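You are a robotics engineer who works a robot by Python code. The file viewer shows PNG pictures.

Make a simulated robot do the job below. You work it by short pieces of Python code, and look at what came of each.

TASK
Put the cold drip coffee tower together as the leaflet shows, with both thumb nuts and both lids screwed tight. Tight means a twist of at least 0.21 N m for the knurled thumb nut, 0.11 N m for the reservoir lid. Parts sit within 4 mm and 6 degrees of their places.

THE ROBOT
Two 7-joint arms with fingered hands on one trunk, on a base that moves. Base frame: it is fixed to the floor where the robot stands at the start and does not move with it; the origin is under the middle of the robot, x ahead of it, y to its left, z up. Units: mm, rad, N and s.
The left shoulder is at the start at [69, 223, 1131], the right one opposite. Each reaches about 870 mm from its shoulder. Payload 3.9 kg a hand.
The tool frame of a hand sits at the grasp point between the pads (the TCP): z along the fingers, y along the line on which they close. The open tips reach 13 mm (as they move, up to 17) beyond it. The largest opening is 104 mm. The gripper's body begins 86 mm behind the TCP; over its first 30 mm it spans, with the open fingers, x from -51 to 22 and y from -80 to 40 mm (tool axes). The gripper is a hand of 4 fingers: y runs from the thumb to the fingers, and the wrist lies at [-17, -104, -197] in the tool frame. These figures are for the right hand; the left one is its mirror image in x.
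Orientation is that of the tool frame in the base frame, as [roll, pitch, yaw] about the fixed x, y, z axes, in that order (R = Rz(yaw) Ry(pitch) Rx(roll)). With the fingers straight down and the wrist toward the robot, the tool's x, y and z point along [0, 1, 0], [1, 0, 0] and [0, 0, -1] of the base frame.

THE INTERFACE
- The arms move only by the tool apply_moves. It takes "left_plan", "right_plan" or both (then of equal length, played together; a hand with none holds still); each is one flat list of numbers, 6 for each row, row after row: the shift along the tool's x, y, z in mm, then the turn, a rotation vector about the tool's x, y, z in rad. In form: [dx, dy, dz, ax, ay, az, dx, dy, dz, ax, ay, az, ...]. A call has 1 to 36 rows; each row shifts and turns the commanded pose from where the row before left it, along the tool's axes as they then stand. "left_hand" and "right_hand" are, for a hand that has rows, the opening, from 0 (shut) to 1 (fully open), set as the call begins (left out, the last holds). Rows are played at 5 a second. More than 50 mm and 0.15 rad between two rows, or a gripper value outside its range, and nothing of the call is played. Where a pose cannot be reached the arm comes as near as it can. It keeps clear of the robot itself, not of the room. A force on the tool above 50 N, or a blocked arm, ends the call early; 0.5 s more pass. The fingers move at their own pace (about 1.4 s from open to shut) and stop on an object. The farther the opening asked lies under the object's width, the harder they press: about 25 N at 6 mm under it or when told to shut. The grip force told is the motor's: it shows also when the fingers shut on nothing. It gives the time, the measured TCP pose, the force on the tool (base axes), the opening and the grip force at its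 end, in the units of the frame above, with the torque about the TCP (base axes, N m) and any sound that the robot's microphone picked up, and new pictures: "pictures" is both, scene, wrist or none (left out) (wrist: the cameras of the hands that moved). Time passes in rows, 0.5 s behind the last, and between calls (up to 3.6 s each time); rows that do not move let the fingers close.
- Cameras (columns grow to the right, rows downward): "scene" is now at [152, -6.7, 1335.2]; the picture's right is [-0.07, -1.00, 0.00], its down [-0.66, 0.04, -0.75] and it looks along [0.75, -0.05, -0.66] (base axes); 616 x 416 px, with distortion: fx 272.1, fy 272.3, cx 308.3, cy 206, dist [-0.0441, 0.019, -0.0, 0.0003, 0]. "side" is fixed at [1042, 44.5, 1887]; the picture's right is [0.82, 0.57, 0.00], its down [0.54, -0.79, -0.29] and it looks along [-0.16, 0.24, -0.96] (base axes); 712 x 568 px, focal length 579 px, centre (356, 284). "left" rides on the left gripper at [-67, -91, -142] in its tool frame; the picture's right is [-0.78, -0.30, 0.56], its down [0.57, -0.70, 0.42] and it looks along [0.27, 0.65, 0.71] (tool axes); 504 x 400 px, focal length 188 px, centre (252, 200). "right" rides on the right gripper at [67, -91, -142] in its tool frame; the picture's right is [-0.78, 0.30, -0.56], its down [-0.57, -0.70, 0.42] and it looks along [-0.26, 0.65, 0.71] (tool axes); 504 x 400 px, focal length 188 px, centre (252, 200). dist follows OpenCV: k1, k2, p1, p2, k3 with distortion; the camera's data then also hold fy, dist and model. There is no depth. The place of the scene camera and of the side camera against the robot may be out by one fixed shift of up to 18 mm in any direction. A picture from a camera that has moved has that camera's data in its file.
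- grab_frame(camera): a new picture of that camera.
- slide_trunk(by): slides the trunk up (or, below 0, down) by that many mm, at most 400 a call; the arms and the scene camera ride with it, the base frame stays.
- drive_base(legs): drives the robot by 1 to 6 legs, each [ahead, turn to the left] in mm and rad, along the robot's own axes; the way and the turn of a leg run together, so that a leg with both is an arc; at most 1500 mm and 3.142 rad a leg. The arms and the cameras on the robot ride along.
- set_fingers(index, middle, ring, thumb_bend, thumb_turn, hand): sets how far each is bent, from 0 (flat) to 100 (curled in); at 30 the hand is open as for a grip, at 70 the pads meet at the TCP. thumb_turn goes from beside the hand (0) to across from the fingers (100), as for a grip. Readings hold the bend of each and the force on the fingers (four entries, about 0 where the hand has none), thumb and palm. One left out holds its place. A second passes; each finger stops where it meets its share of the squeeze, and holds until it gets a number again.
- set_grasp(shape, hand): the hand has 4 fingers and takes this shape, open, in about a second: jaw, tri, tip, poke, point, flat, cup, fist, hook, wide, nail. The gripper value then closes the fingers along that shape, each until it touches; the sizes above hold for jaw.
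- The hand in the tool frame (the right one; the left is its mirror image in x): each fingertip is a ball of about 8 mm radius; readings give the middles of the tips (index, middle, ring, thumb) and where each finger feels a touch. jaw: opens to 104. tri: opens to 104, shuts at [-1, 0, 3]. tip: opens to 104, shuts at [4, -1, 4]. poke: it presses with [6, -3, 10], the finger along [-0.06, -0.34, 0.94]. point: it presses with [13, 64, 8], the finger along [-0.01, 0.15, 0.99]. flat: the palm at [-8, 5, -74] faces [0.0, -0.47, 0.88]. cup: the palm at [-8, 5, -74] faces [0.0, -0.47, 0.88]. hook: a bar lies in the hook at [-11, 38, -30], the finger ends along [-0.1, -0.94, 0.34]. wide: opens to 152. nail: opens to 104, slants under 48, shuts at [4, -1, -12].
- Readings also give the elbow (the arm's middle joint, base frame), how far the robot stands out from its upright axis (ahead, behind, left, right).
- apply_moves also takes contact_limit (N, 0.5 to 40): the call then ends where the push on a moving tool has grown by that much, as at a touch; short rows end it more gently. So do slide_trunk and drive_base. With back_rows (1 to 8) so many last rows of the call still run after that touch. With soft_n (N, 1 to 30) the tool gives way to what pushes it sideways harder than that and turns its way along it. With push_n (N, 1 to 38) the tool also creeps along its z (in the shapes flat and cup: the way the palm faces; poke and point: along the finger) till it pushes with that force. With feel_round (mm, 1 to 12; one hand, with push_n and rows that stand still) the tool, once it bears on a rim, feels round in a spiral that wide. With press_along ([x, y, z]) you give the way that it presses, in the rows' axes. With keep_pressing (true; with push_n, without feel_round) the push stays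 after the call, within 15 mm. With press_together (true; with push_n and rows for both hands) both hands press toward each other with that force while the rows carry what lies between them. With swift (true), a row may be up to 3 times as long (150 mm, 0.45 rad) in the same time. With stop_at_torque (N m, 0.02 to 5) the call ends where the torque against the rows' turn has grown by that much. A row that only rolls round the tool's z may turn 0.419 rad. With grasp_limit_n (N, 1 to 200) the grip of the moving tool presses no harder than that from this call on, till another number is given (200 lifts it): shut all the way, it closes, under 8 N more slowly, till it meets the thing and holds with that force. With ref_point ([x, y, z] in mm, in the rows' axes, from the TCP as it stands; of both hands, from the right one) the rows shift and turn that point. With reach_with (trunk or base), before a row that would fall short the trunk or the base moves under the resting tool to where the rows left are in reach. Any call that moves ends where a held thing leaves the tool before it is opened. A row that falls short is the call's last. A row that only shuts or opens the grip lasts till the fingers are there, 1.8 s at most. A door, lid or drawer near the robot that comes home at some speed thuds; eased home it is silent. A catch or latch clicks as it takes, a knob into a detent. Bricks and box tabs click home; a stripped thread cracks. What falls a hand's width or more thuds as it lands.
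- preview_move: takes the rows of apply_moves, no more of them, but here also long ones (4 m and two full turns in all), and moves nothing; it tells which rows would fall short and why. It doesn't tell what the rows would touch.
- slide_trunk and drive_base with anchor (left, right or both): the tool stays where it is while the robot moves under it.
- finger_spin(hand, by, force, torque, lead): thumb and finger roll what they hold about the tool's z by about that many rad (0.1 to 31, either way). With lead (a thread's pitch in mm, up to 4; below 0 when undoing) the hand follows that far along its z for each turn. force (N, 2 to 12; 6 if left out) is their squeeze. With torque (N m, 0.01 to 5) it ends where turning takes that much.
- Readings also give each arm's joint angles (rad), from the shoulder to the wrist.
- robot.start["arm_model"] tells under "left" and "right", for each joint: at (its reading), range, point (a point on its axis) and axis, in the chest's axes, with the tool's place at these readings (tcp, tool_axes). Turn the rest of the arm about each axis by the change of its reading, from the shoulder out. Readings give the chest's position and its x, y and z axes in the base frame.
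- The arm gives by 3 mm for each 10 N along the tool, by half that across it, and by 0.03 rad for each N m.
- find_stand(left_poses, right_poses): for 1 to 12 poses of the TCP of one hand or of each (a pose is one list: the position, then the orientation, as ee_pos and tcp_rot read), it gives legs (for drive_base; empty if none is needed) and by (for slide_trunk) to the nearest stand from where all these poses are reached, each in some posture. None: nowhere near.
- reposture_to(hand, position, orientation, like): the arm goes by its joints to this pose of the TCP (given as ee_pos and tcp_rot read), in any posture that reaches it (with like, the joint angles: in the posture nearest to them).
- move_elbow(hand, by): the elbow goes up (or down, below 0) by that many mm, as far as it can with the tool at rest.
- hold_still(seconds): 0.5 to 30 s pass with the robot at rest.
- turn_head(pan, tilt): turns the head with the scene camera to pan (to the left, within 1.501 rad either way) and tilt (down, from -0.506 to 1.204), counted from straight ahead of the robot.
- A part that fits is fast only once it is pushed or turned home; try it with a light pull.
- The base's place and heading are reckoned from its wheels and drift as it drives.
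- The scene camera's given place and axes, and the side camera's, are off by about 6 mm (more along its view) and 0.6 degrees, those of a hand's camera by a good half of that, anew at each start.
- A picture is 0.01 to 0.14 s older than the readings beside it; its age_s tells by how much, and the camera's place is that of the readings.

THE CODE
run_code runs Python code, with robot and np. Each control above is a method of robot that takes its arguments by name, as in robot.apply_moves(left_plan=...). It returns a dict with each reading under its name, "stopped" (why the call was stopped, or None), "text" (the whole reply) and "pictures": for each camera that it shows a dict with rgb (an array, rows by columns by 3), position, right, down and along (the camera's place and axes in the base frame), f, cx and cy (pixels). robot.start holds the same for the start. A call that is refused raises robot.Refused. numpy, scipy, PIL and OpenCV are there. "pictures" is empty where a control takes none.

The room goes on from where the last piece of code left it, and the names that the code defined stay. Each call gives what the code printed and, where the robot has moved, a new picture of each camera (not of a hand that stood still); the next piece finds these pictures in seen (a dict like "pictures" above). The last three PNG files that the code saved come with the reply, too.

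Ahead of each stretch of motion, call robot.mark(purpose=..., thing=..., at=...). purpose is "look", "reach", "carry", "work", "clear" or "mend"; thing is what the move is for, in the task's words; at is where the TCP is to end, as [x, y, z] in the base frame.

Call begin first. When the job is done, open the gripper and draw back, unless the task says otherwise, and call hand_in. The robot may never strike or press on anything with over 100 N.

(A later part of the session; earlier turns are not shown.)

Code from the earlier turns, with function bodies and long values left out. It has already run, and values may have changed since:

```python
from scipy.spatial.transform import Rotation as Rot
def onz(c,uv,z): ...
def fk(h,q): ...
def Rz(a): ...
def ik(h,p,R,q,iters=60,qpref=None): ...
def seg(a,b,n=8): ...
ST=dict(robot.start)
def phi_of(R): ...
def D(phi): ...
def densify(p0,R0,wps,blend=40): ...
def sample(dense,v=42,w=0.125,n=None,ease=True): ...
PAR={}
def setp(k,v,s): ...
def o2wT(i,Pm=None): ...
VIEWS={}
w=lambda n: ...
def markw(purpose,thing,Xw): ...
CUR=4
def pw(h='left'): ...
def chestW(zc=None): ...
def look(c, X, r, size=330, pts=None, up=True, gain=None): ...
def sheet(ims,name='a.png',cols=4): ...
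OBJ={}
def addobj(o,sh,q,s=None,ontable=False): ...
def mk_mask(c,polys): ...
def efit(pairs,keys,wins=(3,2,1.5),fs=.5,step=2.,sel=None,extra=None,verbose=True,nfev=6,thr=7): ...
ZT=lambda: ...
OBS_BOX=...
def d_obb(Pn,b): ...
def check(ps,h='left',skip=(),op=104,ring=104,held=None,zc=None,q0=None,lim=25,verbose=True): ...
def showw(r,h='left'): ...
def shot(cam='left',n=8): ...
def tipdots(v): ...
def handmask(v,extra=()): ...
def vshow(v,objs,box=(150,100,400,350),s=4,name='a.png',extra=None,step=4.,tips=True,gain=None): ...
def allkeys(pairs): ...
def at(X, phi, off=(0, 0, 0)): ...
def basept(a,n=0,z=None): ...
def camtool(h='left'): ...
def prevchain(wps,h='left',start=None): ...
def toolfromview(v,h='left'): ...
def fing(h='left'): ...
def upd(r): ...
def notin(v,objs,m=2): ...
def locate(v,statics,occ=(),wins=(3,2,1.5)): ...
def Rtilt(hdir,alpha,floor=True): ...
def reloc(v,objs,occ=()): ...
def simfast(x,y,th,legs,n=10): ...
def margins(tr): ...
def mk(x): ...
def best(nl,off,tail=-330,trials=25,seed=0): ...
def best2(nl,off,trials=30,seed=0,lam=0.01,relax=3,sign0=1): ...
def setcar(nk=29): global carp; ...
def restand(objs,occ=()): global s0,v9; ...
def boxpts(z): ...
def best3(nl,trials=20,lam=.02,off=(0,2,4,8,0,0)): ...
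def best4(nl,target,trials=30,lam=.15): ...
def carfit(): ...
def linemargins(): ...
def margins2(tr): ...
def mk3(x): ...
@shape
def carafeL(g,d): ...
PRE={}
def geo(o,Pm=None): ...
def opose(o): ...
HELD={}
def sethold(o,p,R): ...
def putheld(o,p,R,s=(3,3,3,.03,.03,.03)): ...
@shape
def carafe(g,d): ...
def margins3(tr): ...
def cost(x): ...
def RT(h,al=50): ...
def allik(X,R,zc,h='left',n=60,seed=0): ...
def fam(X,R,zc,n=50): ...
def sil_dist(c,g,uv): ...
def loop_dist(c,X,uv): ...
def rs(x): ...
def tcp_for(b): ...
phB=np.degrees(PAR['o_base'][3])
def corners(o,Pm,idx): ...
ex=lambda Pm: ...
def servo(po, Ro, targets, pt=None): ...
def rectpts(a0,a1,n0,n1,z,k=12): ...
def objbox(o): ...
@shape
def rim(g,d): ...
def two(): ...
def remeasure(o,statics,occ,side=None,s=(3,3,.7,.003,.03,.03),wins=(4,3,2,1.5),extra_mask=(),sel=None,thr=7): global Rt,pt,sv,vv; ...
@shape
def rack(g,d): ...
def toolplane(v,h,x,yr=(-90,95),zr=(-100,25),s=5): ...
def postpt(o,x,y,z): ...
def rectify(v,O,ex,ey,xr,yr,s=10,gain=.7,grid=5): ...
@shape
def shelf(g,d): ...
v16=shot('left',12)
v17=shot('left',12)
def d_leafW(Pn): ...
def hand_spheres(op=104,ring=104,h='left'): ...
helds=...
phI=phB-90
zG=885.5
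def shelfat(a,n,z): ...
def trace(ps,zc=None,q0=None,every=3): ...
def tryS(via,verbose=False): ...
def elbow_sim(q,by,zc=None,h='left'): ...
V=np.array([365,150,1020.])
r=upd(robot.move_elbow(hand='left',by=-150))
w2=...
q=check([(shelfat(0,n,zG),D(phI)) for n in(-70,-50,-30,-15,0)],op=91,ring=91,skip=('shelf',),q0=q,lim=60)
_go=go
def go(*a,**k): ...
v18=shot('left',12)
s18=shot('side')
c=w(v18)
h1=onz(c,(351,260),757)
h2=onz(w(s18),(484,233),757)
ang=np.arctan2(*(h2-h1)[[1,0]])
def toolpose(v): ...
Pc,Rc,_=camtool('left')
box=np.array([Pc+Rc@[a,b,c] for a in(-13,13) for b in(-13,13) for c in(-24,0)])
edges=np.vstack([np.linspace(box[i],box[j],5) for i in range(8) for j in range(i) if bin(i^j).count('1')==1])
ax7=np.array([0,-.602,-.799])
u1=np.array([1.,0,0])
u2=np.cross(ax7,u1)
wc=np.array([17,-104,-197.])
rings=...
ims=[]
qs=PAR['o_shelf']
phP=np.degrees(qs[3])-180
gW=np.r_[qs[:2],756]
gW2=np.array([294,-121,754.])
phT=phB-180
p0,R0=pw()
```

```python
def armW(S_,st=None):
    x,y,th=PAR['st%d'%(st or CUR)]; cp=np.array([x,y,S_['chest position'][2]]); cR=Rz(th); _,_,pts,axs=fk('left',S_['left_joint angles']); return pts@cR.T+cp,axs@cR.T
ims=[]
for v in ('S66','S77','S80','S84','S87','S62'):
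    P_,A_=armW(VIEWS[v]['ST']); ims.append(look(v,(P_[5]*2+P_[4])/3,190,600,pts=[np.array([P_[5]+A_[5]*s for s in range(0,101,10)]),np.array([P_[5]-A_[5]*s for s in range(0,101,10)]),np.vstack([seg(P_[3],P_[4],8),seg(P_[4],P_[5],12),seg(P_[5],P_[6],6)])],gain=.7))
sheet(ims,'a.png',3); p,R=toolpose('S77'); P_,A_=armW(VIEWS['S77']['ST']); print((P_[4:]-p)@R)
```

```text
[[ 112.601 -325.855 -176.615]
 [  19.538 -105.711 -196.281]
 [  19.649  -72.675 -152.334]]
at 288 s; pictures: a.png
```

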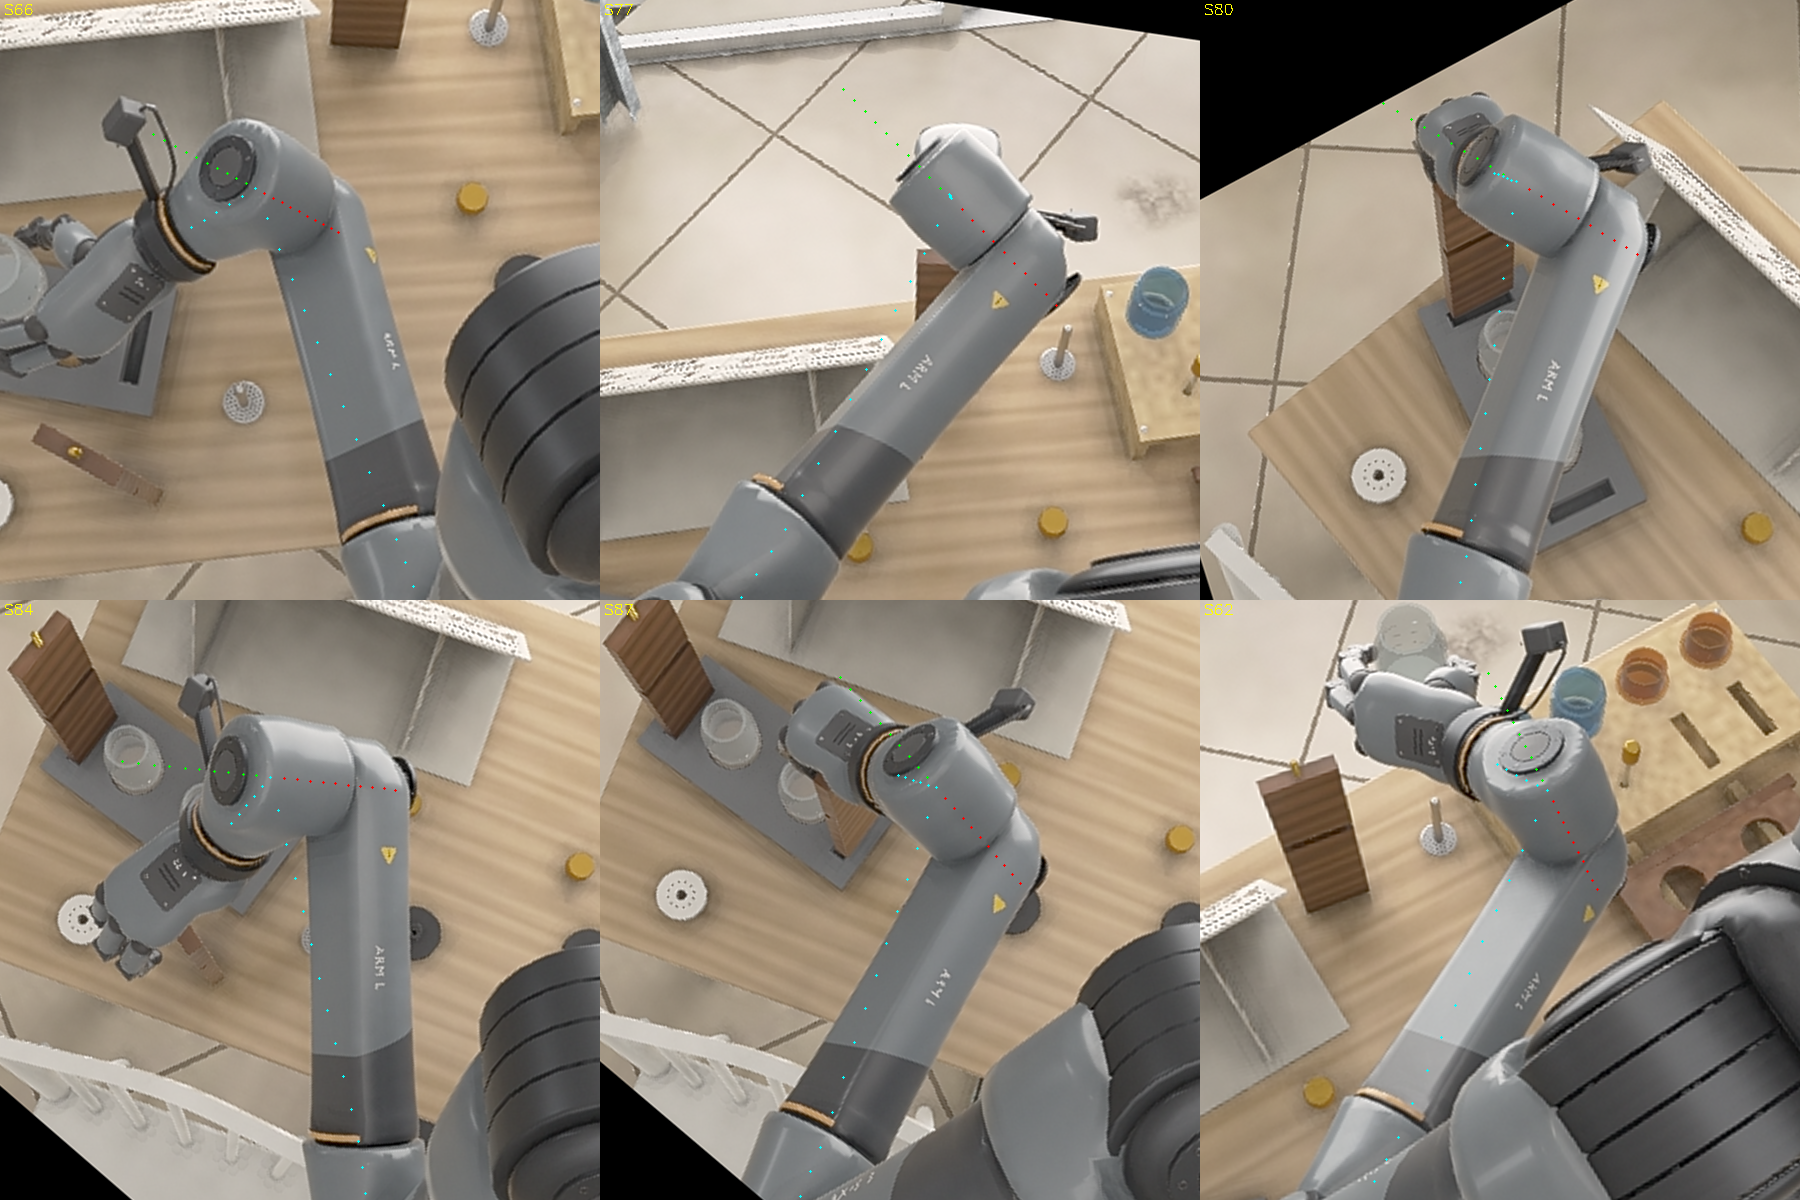

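```python
_hs=hand_spheres
def hand_spheres(op=104,ring=104,h='left'):
    Pn,r_=_hs(op,ring,h); Pn,r_=Pn[:-4],r_[:-4]
    if ring<0:   # curled ring finger
        Pn=np.vstack([Pn[:20],Pn[30:],[[33,20,-60],[33,12,-35],[32,0,-28],[30,-5,-50]]]); r_=np.r_[r_[:20],r_[30:],[12,11,10,9]]
    return np.vstack([Pn,[(19,-62,-138),(19,-78,-160),(-69,-96,-148),(-45,-88,-150),(-25,-80,-150)]]),np.r_[r_,[35,35,16,10,10]]
def obst():
    B=dict(OBS_BOX)
    for o in OBJ:
        if o=='table': continue
        if OBJ[o]=='post':
            po,Ro=opose(o); d=PAR['d_post']; y=np.arctan2(Ro[1,0],Ro[0,0]); B[o]=(po+Ro@[0,0,d[2]/2],np.array([d[1],d[0],d[2]])/2,y); B[o+'_stud']=(po+Ro@[0,0,d[2]+10.3],np.array([3,3,10.3]),y)
        else: B[o]=objbox(o)
    return B
def check(ps,h='left',skip=(),op=104,ring=104,held=None,zc=None,q0=None,lim=25,verbose=True,hskip=()):
    cp,cR=chestW(zc); q=np.array(ST[h+'_joint angles'] if q0 is None else q0); HP,HR=hand_spheres(op,ring,h); worst={}; bad=[]; boxes=obst(); minq6=9
    for i,(p,R) in enumerate(ps):
        q,e=ik(h,cR.T@(p-cp),cR.T@R,q,25); minq6=min(minq6,abs(q[5]))
        if e>3e-3: bad.append(i)
        _,_,pts,axs=fk(h,q); A=np.vstack([seg(pts[2],pts[3],5),seg(pts[3],pts[4],3),seg(pts[4]+10*axs[5],pts[5]+70*axs[5],8),[pts[5]-12*axs[5],pts[5]+20*axs[5]]])@cR.T+cp
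        groups={'hand':(HP@R.T+p,HR),'arm':(A,np.r_[[58]*5,[52]*3,[40]*8,44,44])}
        if held is not None: groups['held']=(held[0]@R.T+p,held[1])
        for gn,(Pn,r_) in groups.items():
            ds={k:(d_obb(Pn,b)-r_).min() for k,b in boxes.items() if k not in skip and not(gn=='held' and k in hskip)}; ds['leaflet']=(d_leafW(Pn)-r_).min()
            for k,d in ds.items():
                if d<worst.get((gn,k),(lim,))[0]: worst[(gn,k)]=(round(d),i)
    if verbose: print('rows',len(ps),'ikfail',bad,'q',q.round(2),'min|q6| %.2f'%minq6,'elbow',(pts[3]@cR.T+cp).round(0),'near',worst)
    return q
p0,R0=pw()
for dz in (0,50,90):
  for phA,phZ in ((phP,phB-180),(phP+180,phB)):
    up=np.array([0,0,dz]); print(dz,round(phA))
    wps=[(gW+[0,0,110],phA,30),(gW,phA,0),(gW2,phA,0),(gW2+[0,0,120],phA,50),(np.array([300,200,1030.]),phZ,80),(basept(-30,-88,1030),phZ,30),(basept(0,-88,888),phZ,0),(basept(0,0,888),phZ)]
    prevchain([(x[0]+up,)+tuple(x[1:]) for x in wps]); ps=sample(densify(p0+[0,0,-dz],R0,wps,30),v=20,w=0.1,ease=False); check(ps,op=54,ring=-30,skip=('shelf','top','table','rack'),zc=1430-dz,lim=30)
```

```text
0 -103
preview: every row is in reach (of 24)
rows 76 ikfail [21, 22, 23, 43, 44, 45, 46] q [ 0.75  1.19 -2.41  0.74  0.19  1.27 -0.01] min|q6| 0.01 elbow [ 151.  492. 1344.] near {('hand', 'post2_stud'): (11, 72), ('hand', 'leaflet'): (28, 70), ('hand', 'post2'): (20, 75), ('arm', 'post2_stud'): (27, 75)}
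0 77
preview: left hand would fall short: row 5, 6, 7, 8, 9, 11, 12, 13, 14, 15 (row 5: the arm would meet the robot's body; short by 8.0 mm and 0.122 rad; another posture of the arm reaches the last pose; with reach_with the robot looks for a place from which the rows are in reach) (of 22)
rows 71 ikfail [9, 10, 11, 12, 13, 14, 15, 16, 17, 18, 19, 20, 21, 22, 23, 24, 25, 26, 27, 28, 29, 30, 31, 32, 33, 34, 35, 36, 37, 38, 39, 40, 41, 42, 43, 44, 45, 46, 47, 48, 49, 50, 51, 52, 53, 54, 55, 56, 57, 58, 59, 60, 61, 62, 63, 64, 65, 66, 67, 68, 69, 70] q [ 2.94 -0.37  0.02  0.06  2.83 -1.98 -2.97] min|q6| 0.32 elbow [  66.  -12. 1634.] near {('hand', 'post1'): (20, 67), ('hand', 'post1_stud'): (12, 69)}
50 -103
preview: every row is in reach (of 24)
rows 76 ikfail [] q [ 0.83  1.41 -1.85  1.05  2.72 -1.23 -2.68] min|q6| 0.26 elbow [ 141.  510. 1353.] near {('hand', 'post2_stud'): (11, 72), ('hand', 'leaflet'): (28, 70), ('hand', 'post2'): (20, 75), ('arm', 'post2_stud'): (23, 75)}
50 77
preview: left hand would fall short: row 6, 7, 8, 9, 10, 11, 12, 13, 14, 15, 16, 17, 18 (row 6: the arm would meet the robot's body; short by 43.0 mm and 0.087 rad; another posture of the arm reaches the last pose; with reach_with the robot looks for a place from which the rows are in reach) (of 22)
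rows 71 ikfail [10, 11, 12, 13, 14, 15, 16, 17, 18, 19, 20, 21, 22, 23, 24, 25, 26, 27, 28, 29, 30, 31, 32, 33, 34, 35, 36, 37, 38, 39, 40, 41, 42, 43, 44, 45, 46, 47, 48, 49, 50, 51, 52, 53, 54, 55, 56, 57, 61, 62, 63, 64, 65, 66, 67, 68, 69, 70] q [ 0.58 -0.37  1.92  1.93  2.83  0.89  2.56] min|q6| 0.35 elbow [ 172.  155. 1136.] near {('arm', 'post1_stud'): (11, 66), ('hand', 'post1'): (20, 67), ('arm', 'post1'): (29, 66), ('hand', 'post1_stud'): (12, 69)}
90 -103
preview: every row is in reach (of 24)
rows 76 ikfail [] q [ 0.74  1.57 -1.63  1.23  2.57 -1.26 -2.57] min|q6| 0.44 elbow [ 108.  521. 1342.] near {('hand', 'post2_stud'): (11, 72), ('hand', 'leaflet'): (28, 70), ('hand', 'post2'): (20, 75), ('arm', 'post2_stud'): (23, 75)}
90 77
preview: left hand would fall short: row 6, 7, 8, 9, 10, 11, 12, 13, 14, 15, 16, 17, 18, 19 (row 6: the arm would meet the robot's body; short by 12.0 mm and 0.035 rad; another posture of the arm reaches the last pose; with reach_with the robot looks for a place from which the rows are in reach) (of 22)
rows 71 ikfail [10, 11, 12, 13, 14, 15, 16, 17, 18, 19, 20, 23, 24, 25, 26, 27, 28, 29, 30, 31, 32, 33, 34, 35, 36, 37, 38, 39, 40, 41, 42, 43, 44, 45, 46, 47, 48, 49, 50, 51, 52, 53] q [-0.78  1.   -0.01  1.99  0.11 -1.07  1.76] min|q6| 1.07 elbow [-128.  458. 1230.] near {('hand', 'post1'): (20, 67), ('arm', 'post1'): (23, 70), ('arm', 'post1_stud'): (12, 68), ('hand', 'post1_stud'): (12, 69)}
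at 288 s; pictures: scene, side
```

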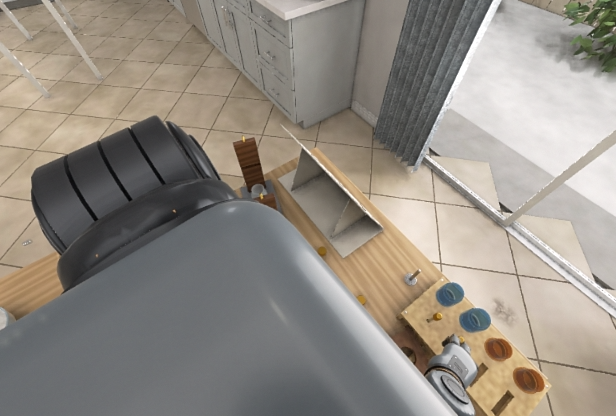

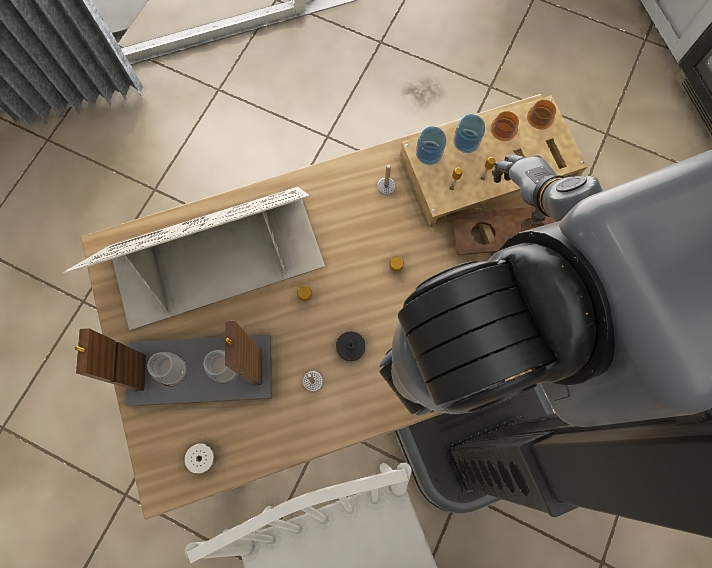

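```python
qs=PAR['o_shelf']; phP=np.degrees(qs[3])-180; gW=np.r_[qs[:2],759.]
markw('mend','shelf',gW)
r=upd(robot.set_grasp(shape='tri',hand='left'))
r=go([(gW+[-1.5,0,130],phP)],w_=0.14,hand=0.76,chk=dict(op=100,ring=-30,lim=40))
r=upd(robot.slide_trunk(by=-90)); showw(r); fing()
v19=shot('left',12); handmask(v19,[[(200,275),(262,262),(288,290),(286,312),(236,312)]])
locate(v19,['top','shelf'],occ=[]); pt,Rt=toolfromview(v19); print(pt,pw()[0])
vshow(v19,['shelf','top','rack'],(150,100,504,400),4.5,'a.png',step=6)
```

```text
rows 15 ikfail [] q [ 1.08  0.37 -1.93  1.65  1.08 -0.33 -0.17] min|q6| 0.33 elbow [ 300.  284. 1299.] near {}
t 292.7 l p [298.1 -91.2 886.7] phi -103.3 tilt [0.3 0.3] F [ 0.5 -0.8 -0.5] T [ 0.04 -0.01  0.03] w 79.3 gf 0.0 elb [ 297.  288. 1294.] q [ 1.07  0.38 -1.92  1.66  1.06 -0.34 -0.16] zc 1429.5
t 294.4 l p [297.6 -93.3 798.3] phi -103.3 tilt [0.2 0.3] F [-1.1  0.7 -0.8] T [-0.01 -0.02 -0.01] w 79.3 gf 0.1 elb [ 299.  282. 1211.] q [ 1.08  0.37 -1.94  1.66  1.05 -0.33 -0.14] zc 1340.9
  tips [[-10.8, 47.3, 3.8], [11.2, 47.2, 3.8], [30.5, -7.4, -53.6], [0.1, -47.8, 3.6]] touch None ff [0.1, 0.0, 0.0, 0.0, 0.0, 0.0] bend [40.0, 40.0, 95.0, 39.0, 99.0]
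  view L101 [-0.015 -0.455 -0.007 -0.004 -0.005 -0.001] {'top': (633, 0.26), 'shelf': (299, 0.37)}
[298.1   -93.029 798.319] [297.649 -93.269 798.3  ]
at 294 s; pictures: scene, right, left, side, a.png
```

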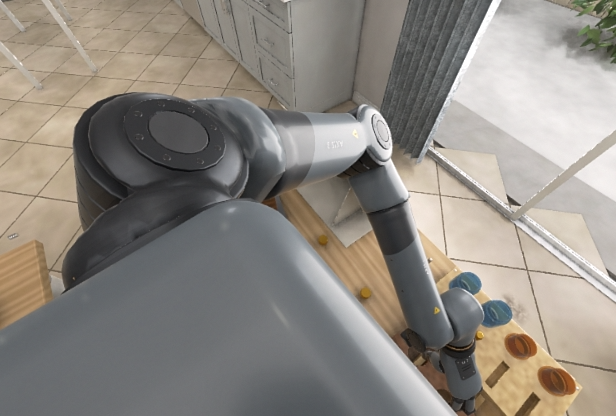

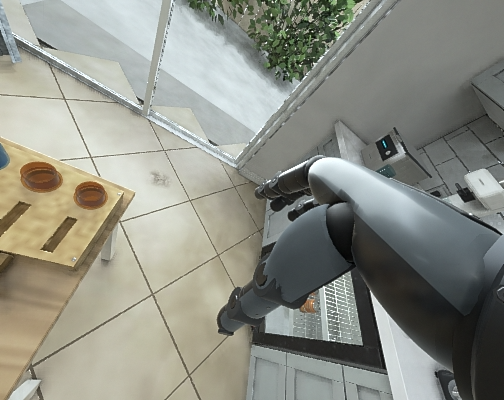

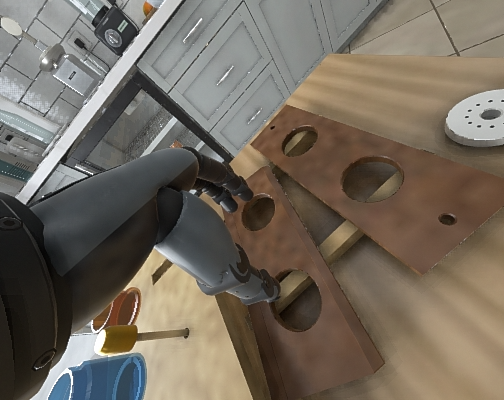

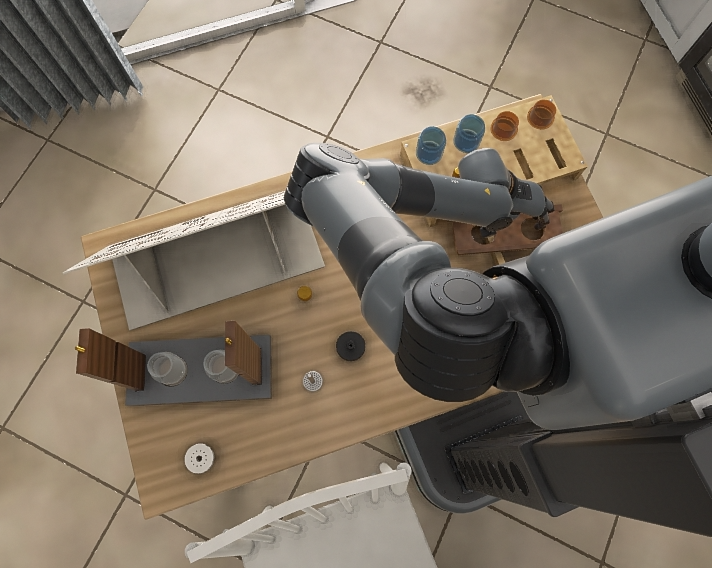

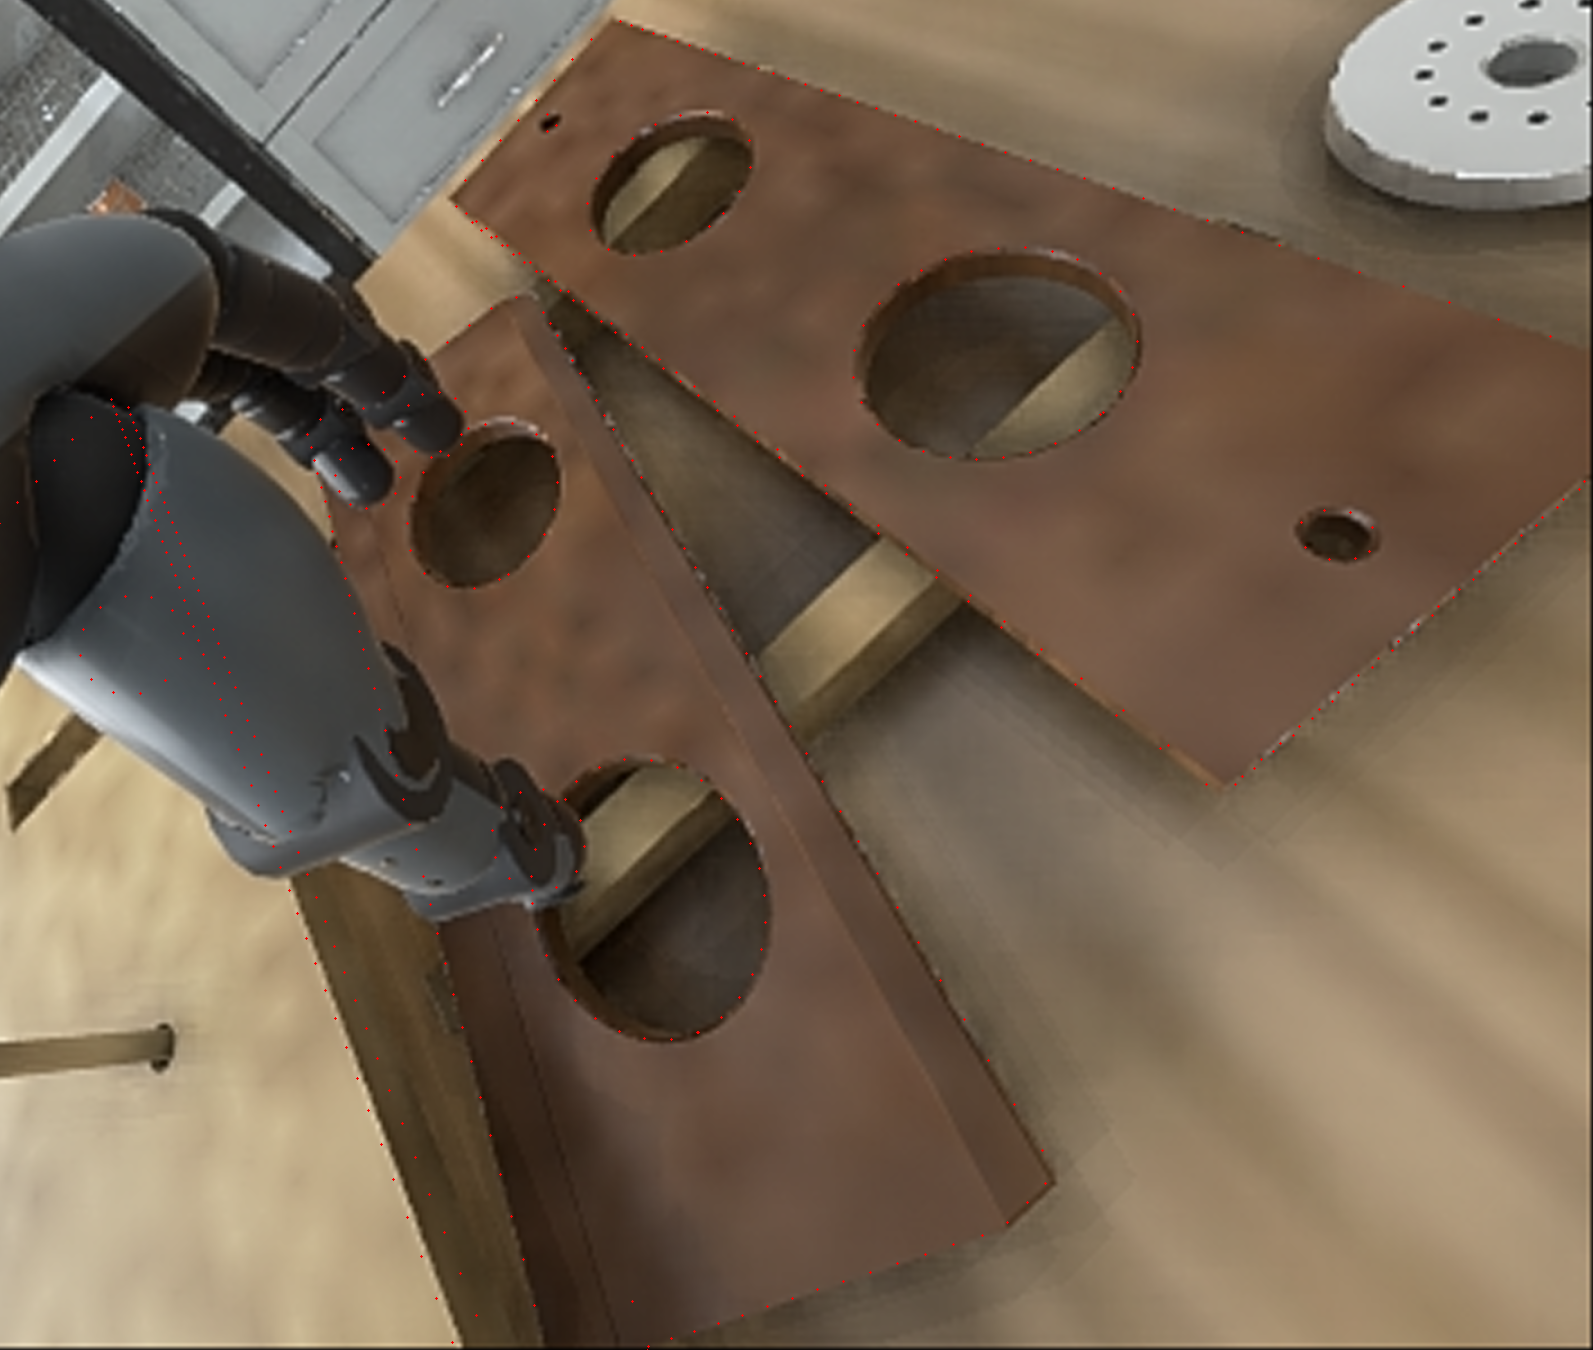

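```python
print(efit([(v19,'shelf'),(v18,'shelf'),(s18,'shelf'),(v19,'top'),(v18,'top'),(v16,'top'),(v17,'top'),('S0','top')],['o_shelf','o_top','d_top','v_'+v19],wins=(1.5,1.2),fs=.4,sel={(s18,'shelf'):notin(s18,['rack'])}))
pt,Rt=toolfromview(v19); e=pt-pw()[0]; qs=PAR['o_shelf']; phP=np.degrees(qs[3])-180
gW=at(np.r_[qs[:2],qs[2]+3.9],phP,(0.2,1.5,0))-e; print(gW,e)
markw('reach','shelf',gW)
r=go([(gW+[0,0,22],phP,8),(gW,phP)],v=5,ease=False,contact_limit=3); fing()
r=upd(robot.apply_moves(left_plan=[0.]*12,left_hand=0.48,grasp_limit_n=4)); showw(r); fing()
```

```text
o_shelf [299.549 -91.188 755.894   1.331  -0.016  -0.011]
  o_top [ 184.114 -123.711  756.765    1.576]
  d_top [256.11  83.26   9.03  51.83  25.06 113.97   4.44]
{('L101', 'shelf'): (298, 0.23), ('L99', 'shelf'): (240, 0.28), ('S100', 'shelf'): (119, 0.2), ('L101', 'top'): (625, 0.2), ('L99', 'top'): (316, 0.13), ('L96', 'top'): (348, 0.09), ('L97', 'top'): (316, 0.06), ('S0', 'top'): (325, 0.19)}
[299.126 -89.831 759.638] [0.586 0.147 0.156]
t 296.5 l p [298.1 -89.1 759.7] phi -103.8 tilt [-0.1 -0.1] F [-0.8 -0.3  0.3] T [-0.01  0.   -0.01] w 79.3 gf 0.1 elb [ 295.  263. 1196.] q [ 1.07  0.29 -2.01  1.51  1.18 -0.23 -0.26] zc 1340.9
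  tips [[-10.8, 47.3, 3.8], [11.2, 47.2, 3.8], [30.5, -7.4, -53.6], [0.1, -47.8, 3.6]] touch None ff [0.1, 0.1, 0.0, 0.1, 0.0, 0.0] bend [40.0, 40.0, 95.0, 39.0, 99.0]
t 298.0 l p [299.8 -90.1 758.6] phi -103.8 tilt [-0.1 -0.1] F [-0.8 -0.8  1.5] T [ 0.    0.   -0.01] w 54.6 gf 4.3 elb [ 298.  262. 1200.] q [ 1.07  0.29 -2.01  1.51  1.18 -0.23 -0.26] zc 1340.9
  tips [[-9.7, 32.7, 4.0], [10.3, 33.8, 3.9], [29.6, -7.3, -59.1], [1.0, -36.5, 3.3]] touch [[-12.9, 27.9, 4.5], [14.2, 29.0, 4.9], None, [0.0, -29.7, 4.2]] ff [1.8, 2.0, 0.0, 0.0, 3.1, 0.1] bend [50.0, 50.0, 99.0, 48.0, 100.0]
at 298 s; pictures: scene, left, side
```

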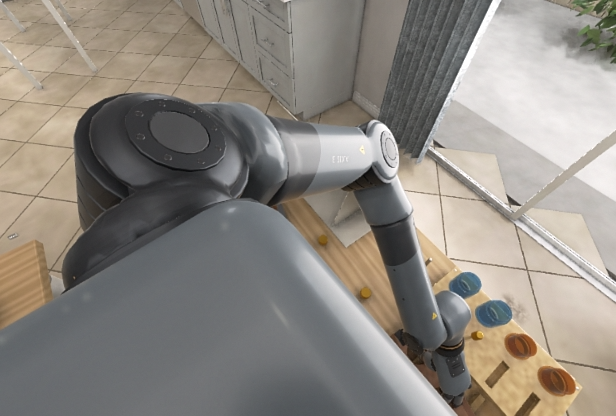

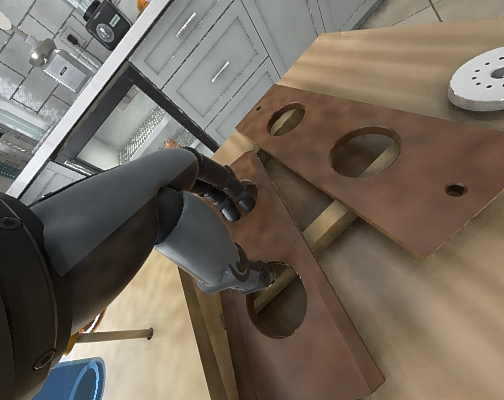

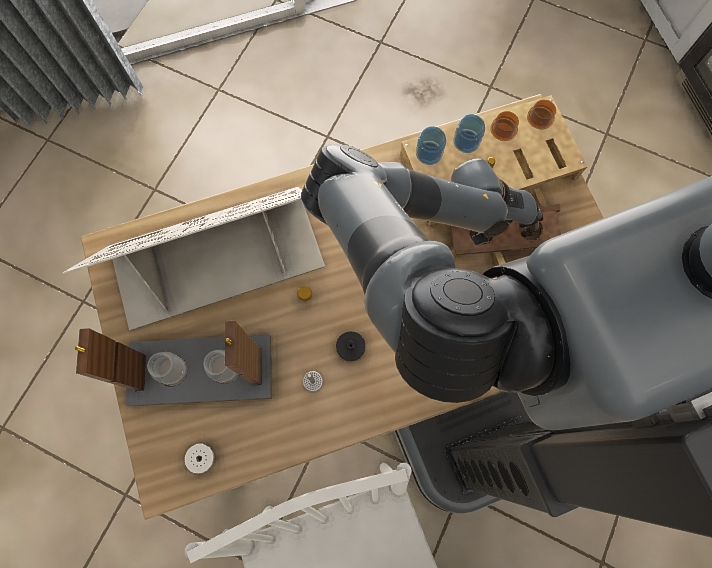

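```python
p0,R0=pw(); phD=phi_of(R0)+10.5; pD=p0+[-2.5,-27,0.3]
markw('mend','shelf',pD-[0,0,5])
r=go([(pD,phD,0),(pD-[0,0,4.8],phD)],v=4,w_=0.03,ease=False,contact_limit=5); fing()
v20=shot('left',12); handmask(v20,[[(200,275),(262,252),(280,262),(276,300),(236,305)],[(200,190),(250,185),(256,210),(232,226)]])
locate(v20,['top'],occ=[]); pt,Rt=toolfromview(v20); print(pt,pw()[0])
setp('o_shelf',np.r_[pt[:2]+[0,1.5],756.7,np.radians(phD+180),0,0],[3,3,.5,.05,.003,.003]); print(efit([(v20,'shelf')],['o_shelf'],wins=(5,3,2,1.5),fs=.4)); sethold('shelf',pt,Rt); print(HELD['shelf'])
vshow(v20,['shelf','top'],(150,60,504,400),4,'a.png',step=6)
```

```text
t 300.0 l p [ 296.1 -115.   755.1] phi -93.5 tilt [-0.1  0.2] F [-0.7  1.5  2.5] T [-0.    0.02 -0.06] w 54.6 gf 3.8 elb [ 253.  271. 1145.] q [ 0.83  0.29 -1.82  1.46  0.79 -0.39  0.01] zc 1340.9
  tips [[-9.7, 32.7, 4.0], [10.3, 33.8, 3.9], [29.4, -6.0, -61.8], [-0.6, -37.6, 3.2]] touch [[-13.1, 26.8, 3.1], [13.3, 28.6, 4.0], None, [0.0, -31.2, 2.4]] ff [1.6, 2.1, 0.0, 0.0, 4.7, 0.0] bend [51.0, 50.0, 100.0, 48.0, 99.0]
  view L102 [-1.392 -0.977 -0.018 -0.004 -0.019 -0.   ] {'top': (766, 0.23)}
[ 297.758 -116.116  756.934] [ 296.059 -115.011  755.1  ]
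  o_shelf [ 299.899 -111.844  757.291    1.496   -0.01     0.003]
{('L102', 'shelf'): (252, 0.25)}
(array([ 1.899, -4.387, -0.32 ]), array([[ 0.017, -1.   ,  0.019],
       [-1.   , -0.017, -0.011],
       [ 0.012, -0.019, -1.   ]]))
at 300 s; pictures: scene, left, side, a.png
```

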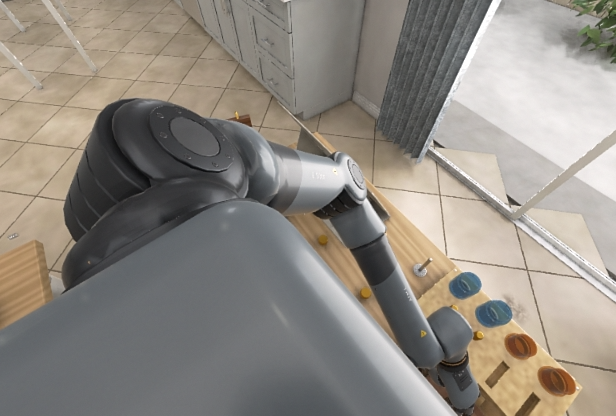

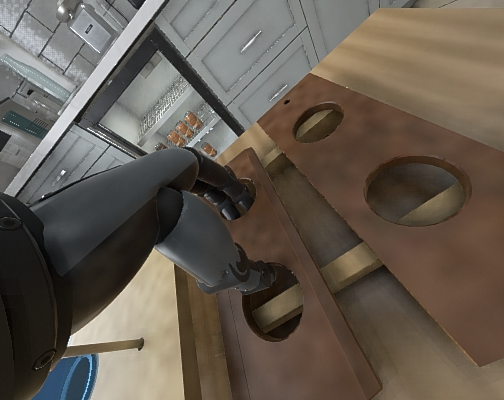

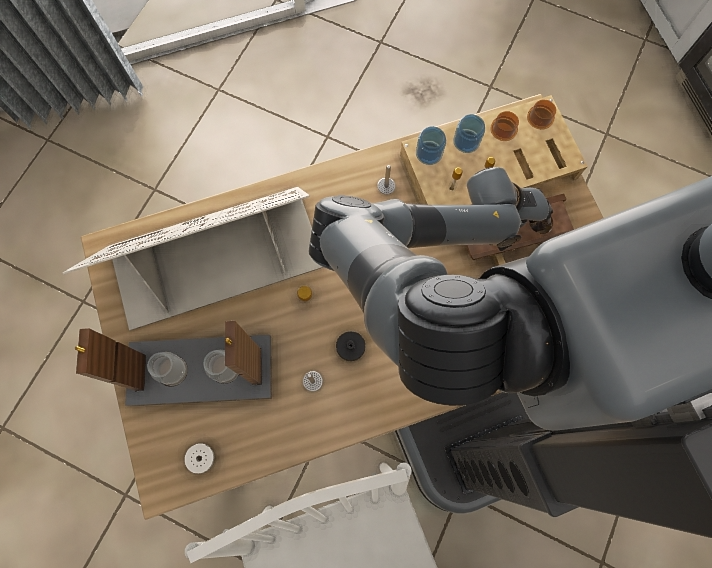

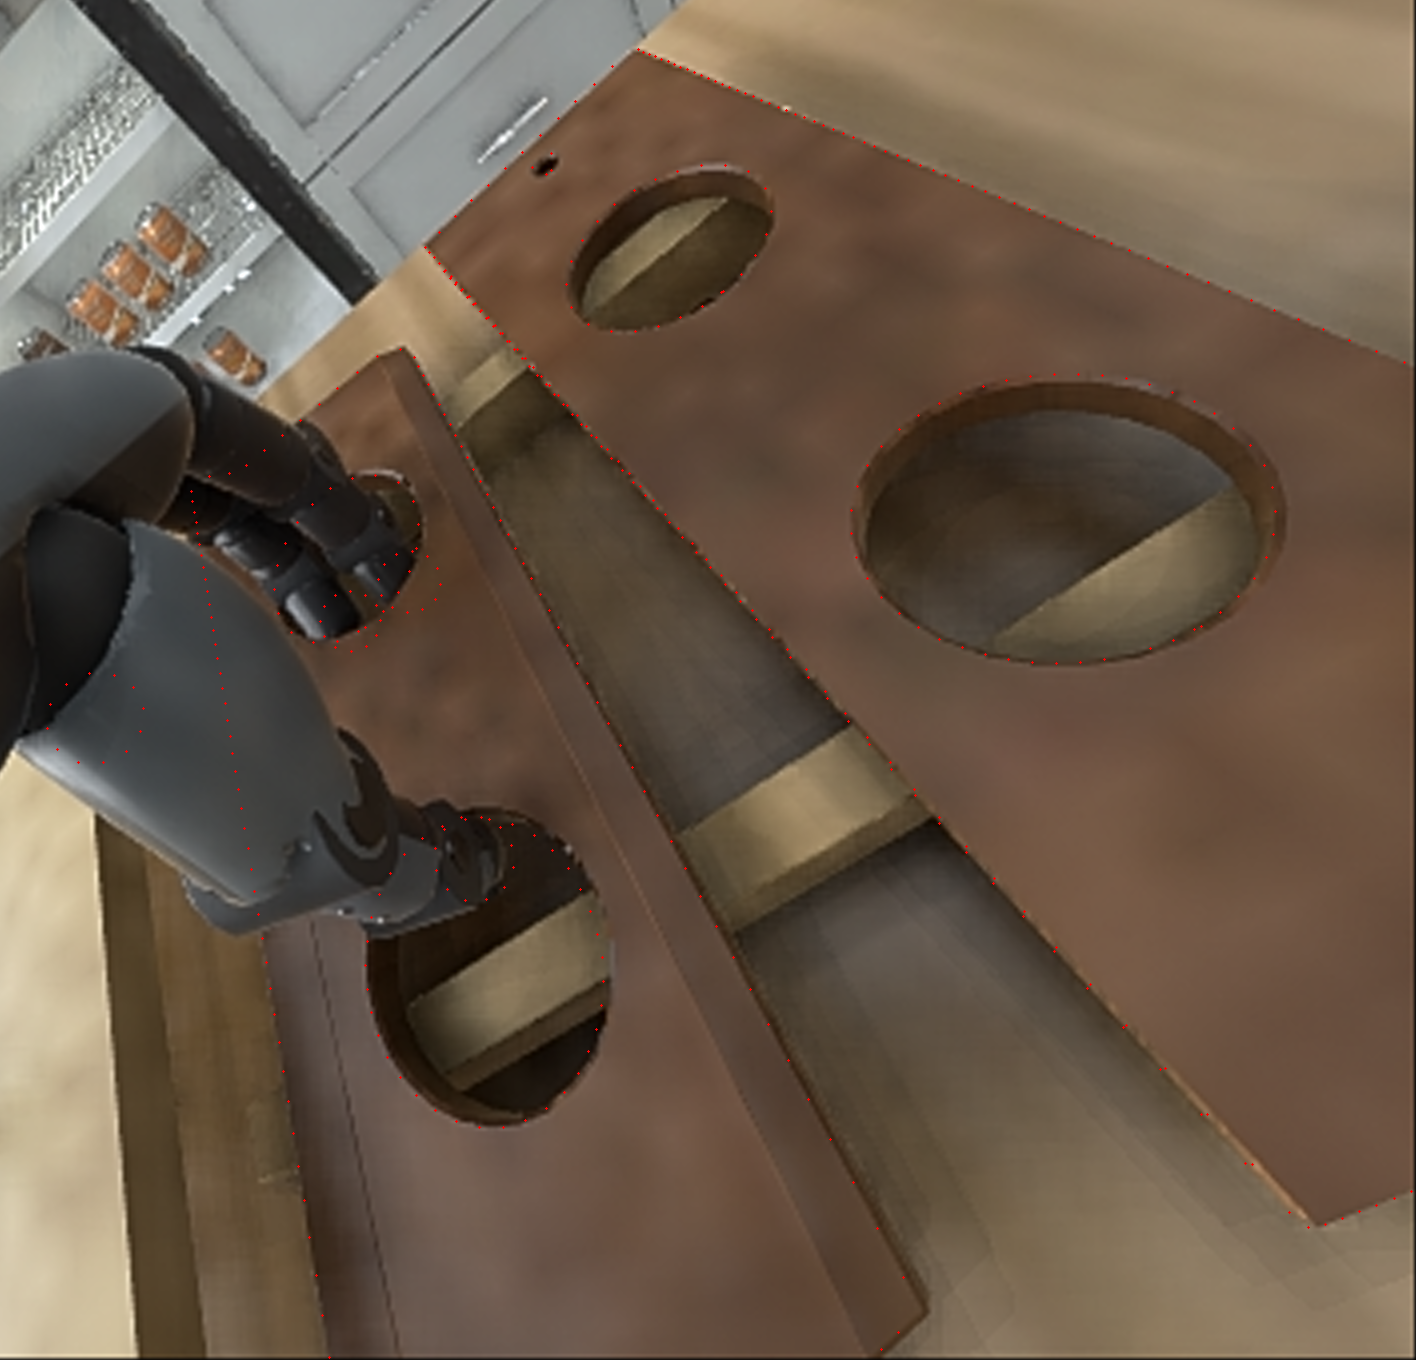

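```python
p0,R0=pw(); markw('carry','shelf',basept(0,-88,888))
r=go([(p0+[0,0,8],R0,0),(p0+[-3,0,42],R0)],v=9,head=2,hand=0.44,grasp_limit_n=14); fing()
v21=shot('left',12); HM=[[(200,275),(262,252),(280,262),(276,300),(236,305)],[(200,190),(250,185),(256,210),(232,226)]]; handmask(v21,HM)
locate(v21,['top','disc2'],occ=[]); pt,Rt=toolfromview(v21); print(pt,pw()[0])
putheld('shelf',pt,Rt,s=(3,3,3,.03,.05,.05)); print(efit([(v21,'shelf')],['o_shelf'],wins=(4,3,2,1.5),fs=.4)); sethold('shelf',pt,Rt); print(HELD['shelf'])
vshow(v21,['shelf','top'],(150,60,504,400),4,'a.png',step=6)
```

```text
t 302.3 l p [ 294.3 -114.7  796. ] phi -93.5 tilt [-0.1  0.2] F [-0.8 -0.3 -1.5] T [-0.03  0.01 -0.01] w 50.9 gf 13.4 elb [ 260.  295. 1159.] q [ 0.86  0.36 -1.77  1.63  0.75 -0.48  0.07] zc 1340.9
  tips [[-9.9, 31.9, 4.2], [10.4, 32.7, 3.7], [29.8, -5.5, -63.6], [-0.2, -36.5, 2.6]] touch [[-12.4, 27.7, 4.6], [14.1, 29.0, 3.6], None, [-0.4, -29.1, 3.3]] ff [7.3, 7.2, 0.0, 0.0, 13.7, 0.0] bend [51.0, 50.0, 100.0, 51.0, 100.0]
  view L103 [-0.845 -0.381 -0.396 -0.006 -0.009  0.002] {'top': (679, 0.2)}
[ 294.786 -116.266  796.968] [ 294.319 -114.695  796.   ]
  o_shelf [ 296.181 -112.677  798.263    0.006    0.005   -0.031]
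{('L103', 'shelf'): (266, 0.11)}
(array([ 1.195, -3.661, -1.291]), array([[ 0.012, -1.   , -0.011],
       [-1.   , -0.012, -0.005],
       [ 0.005,  0.011, -1.   ]]))
at 302 s; pictures: scene, left, side, a.png
```

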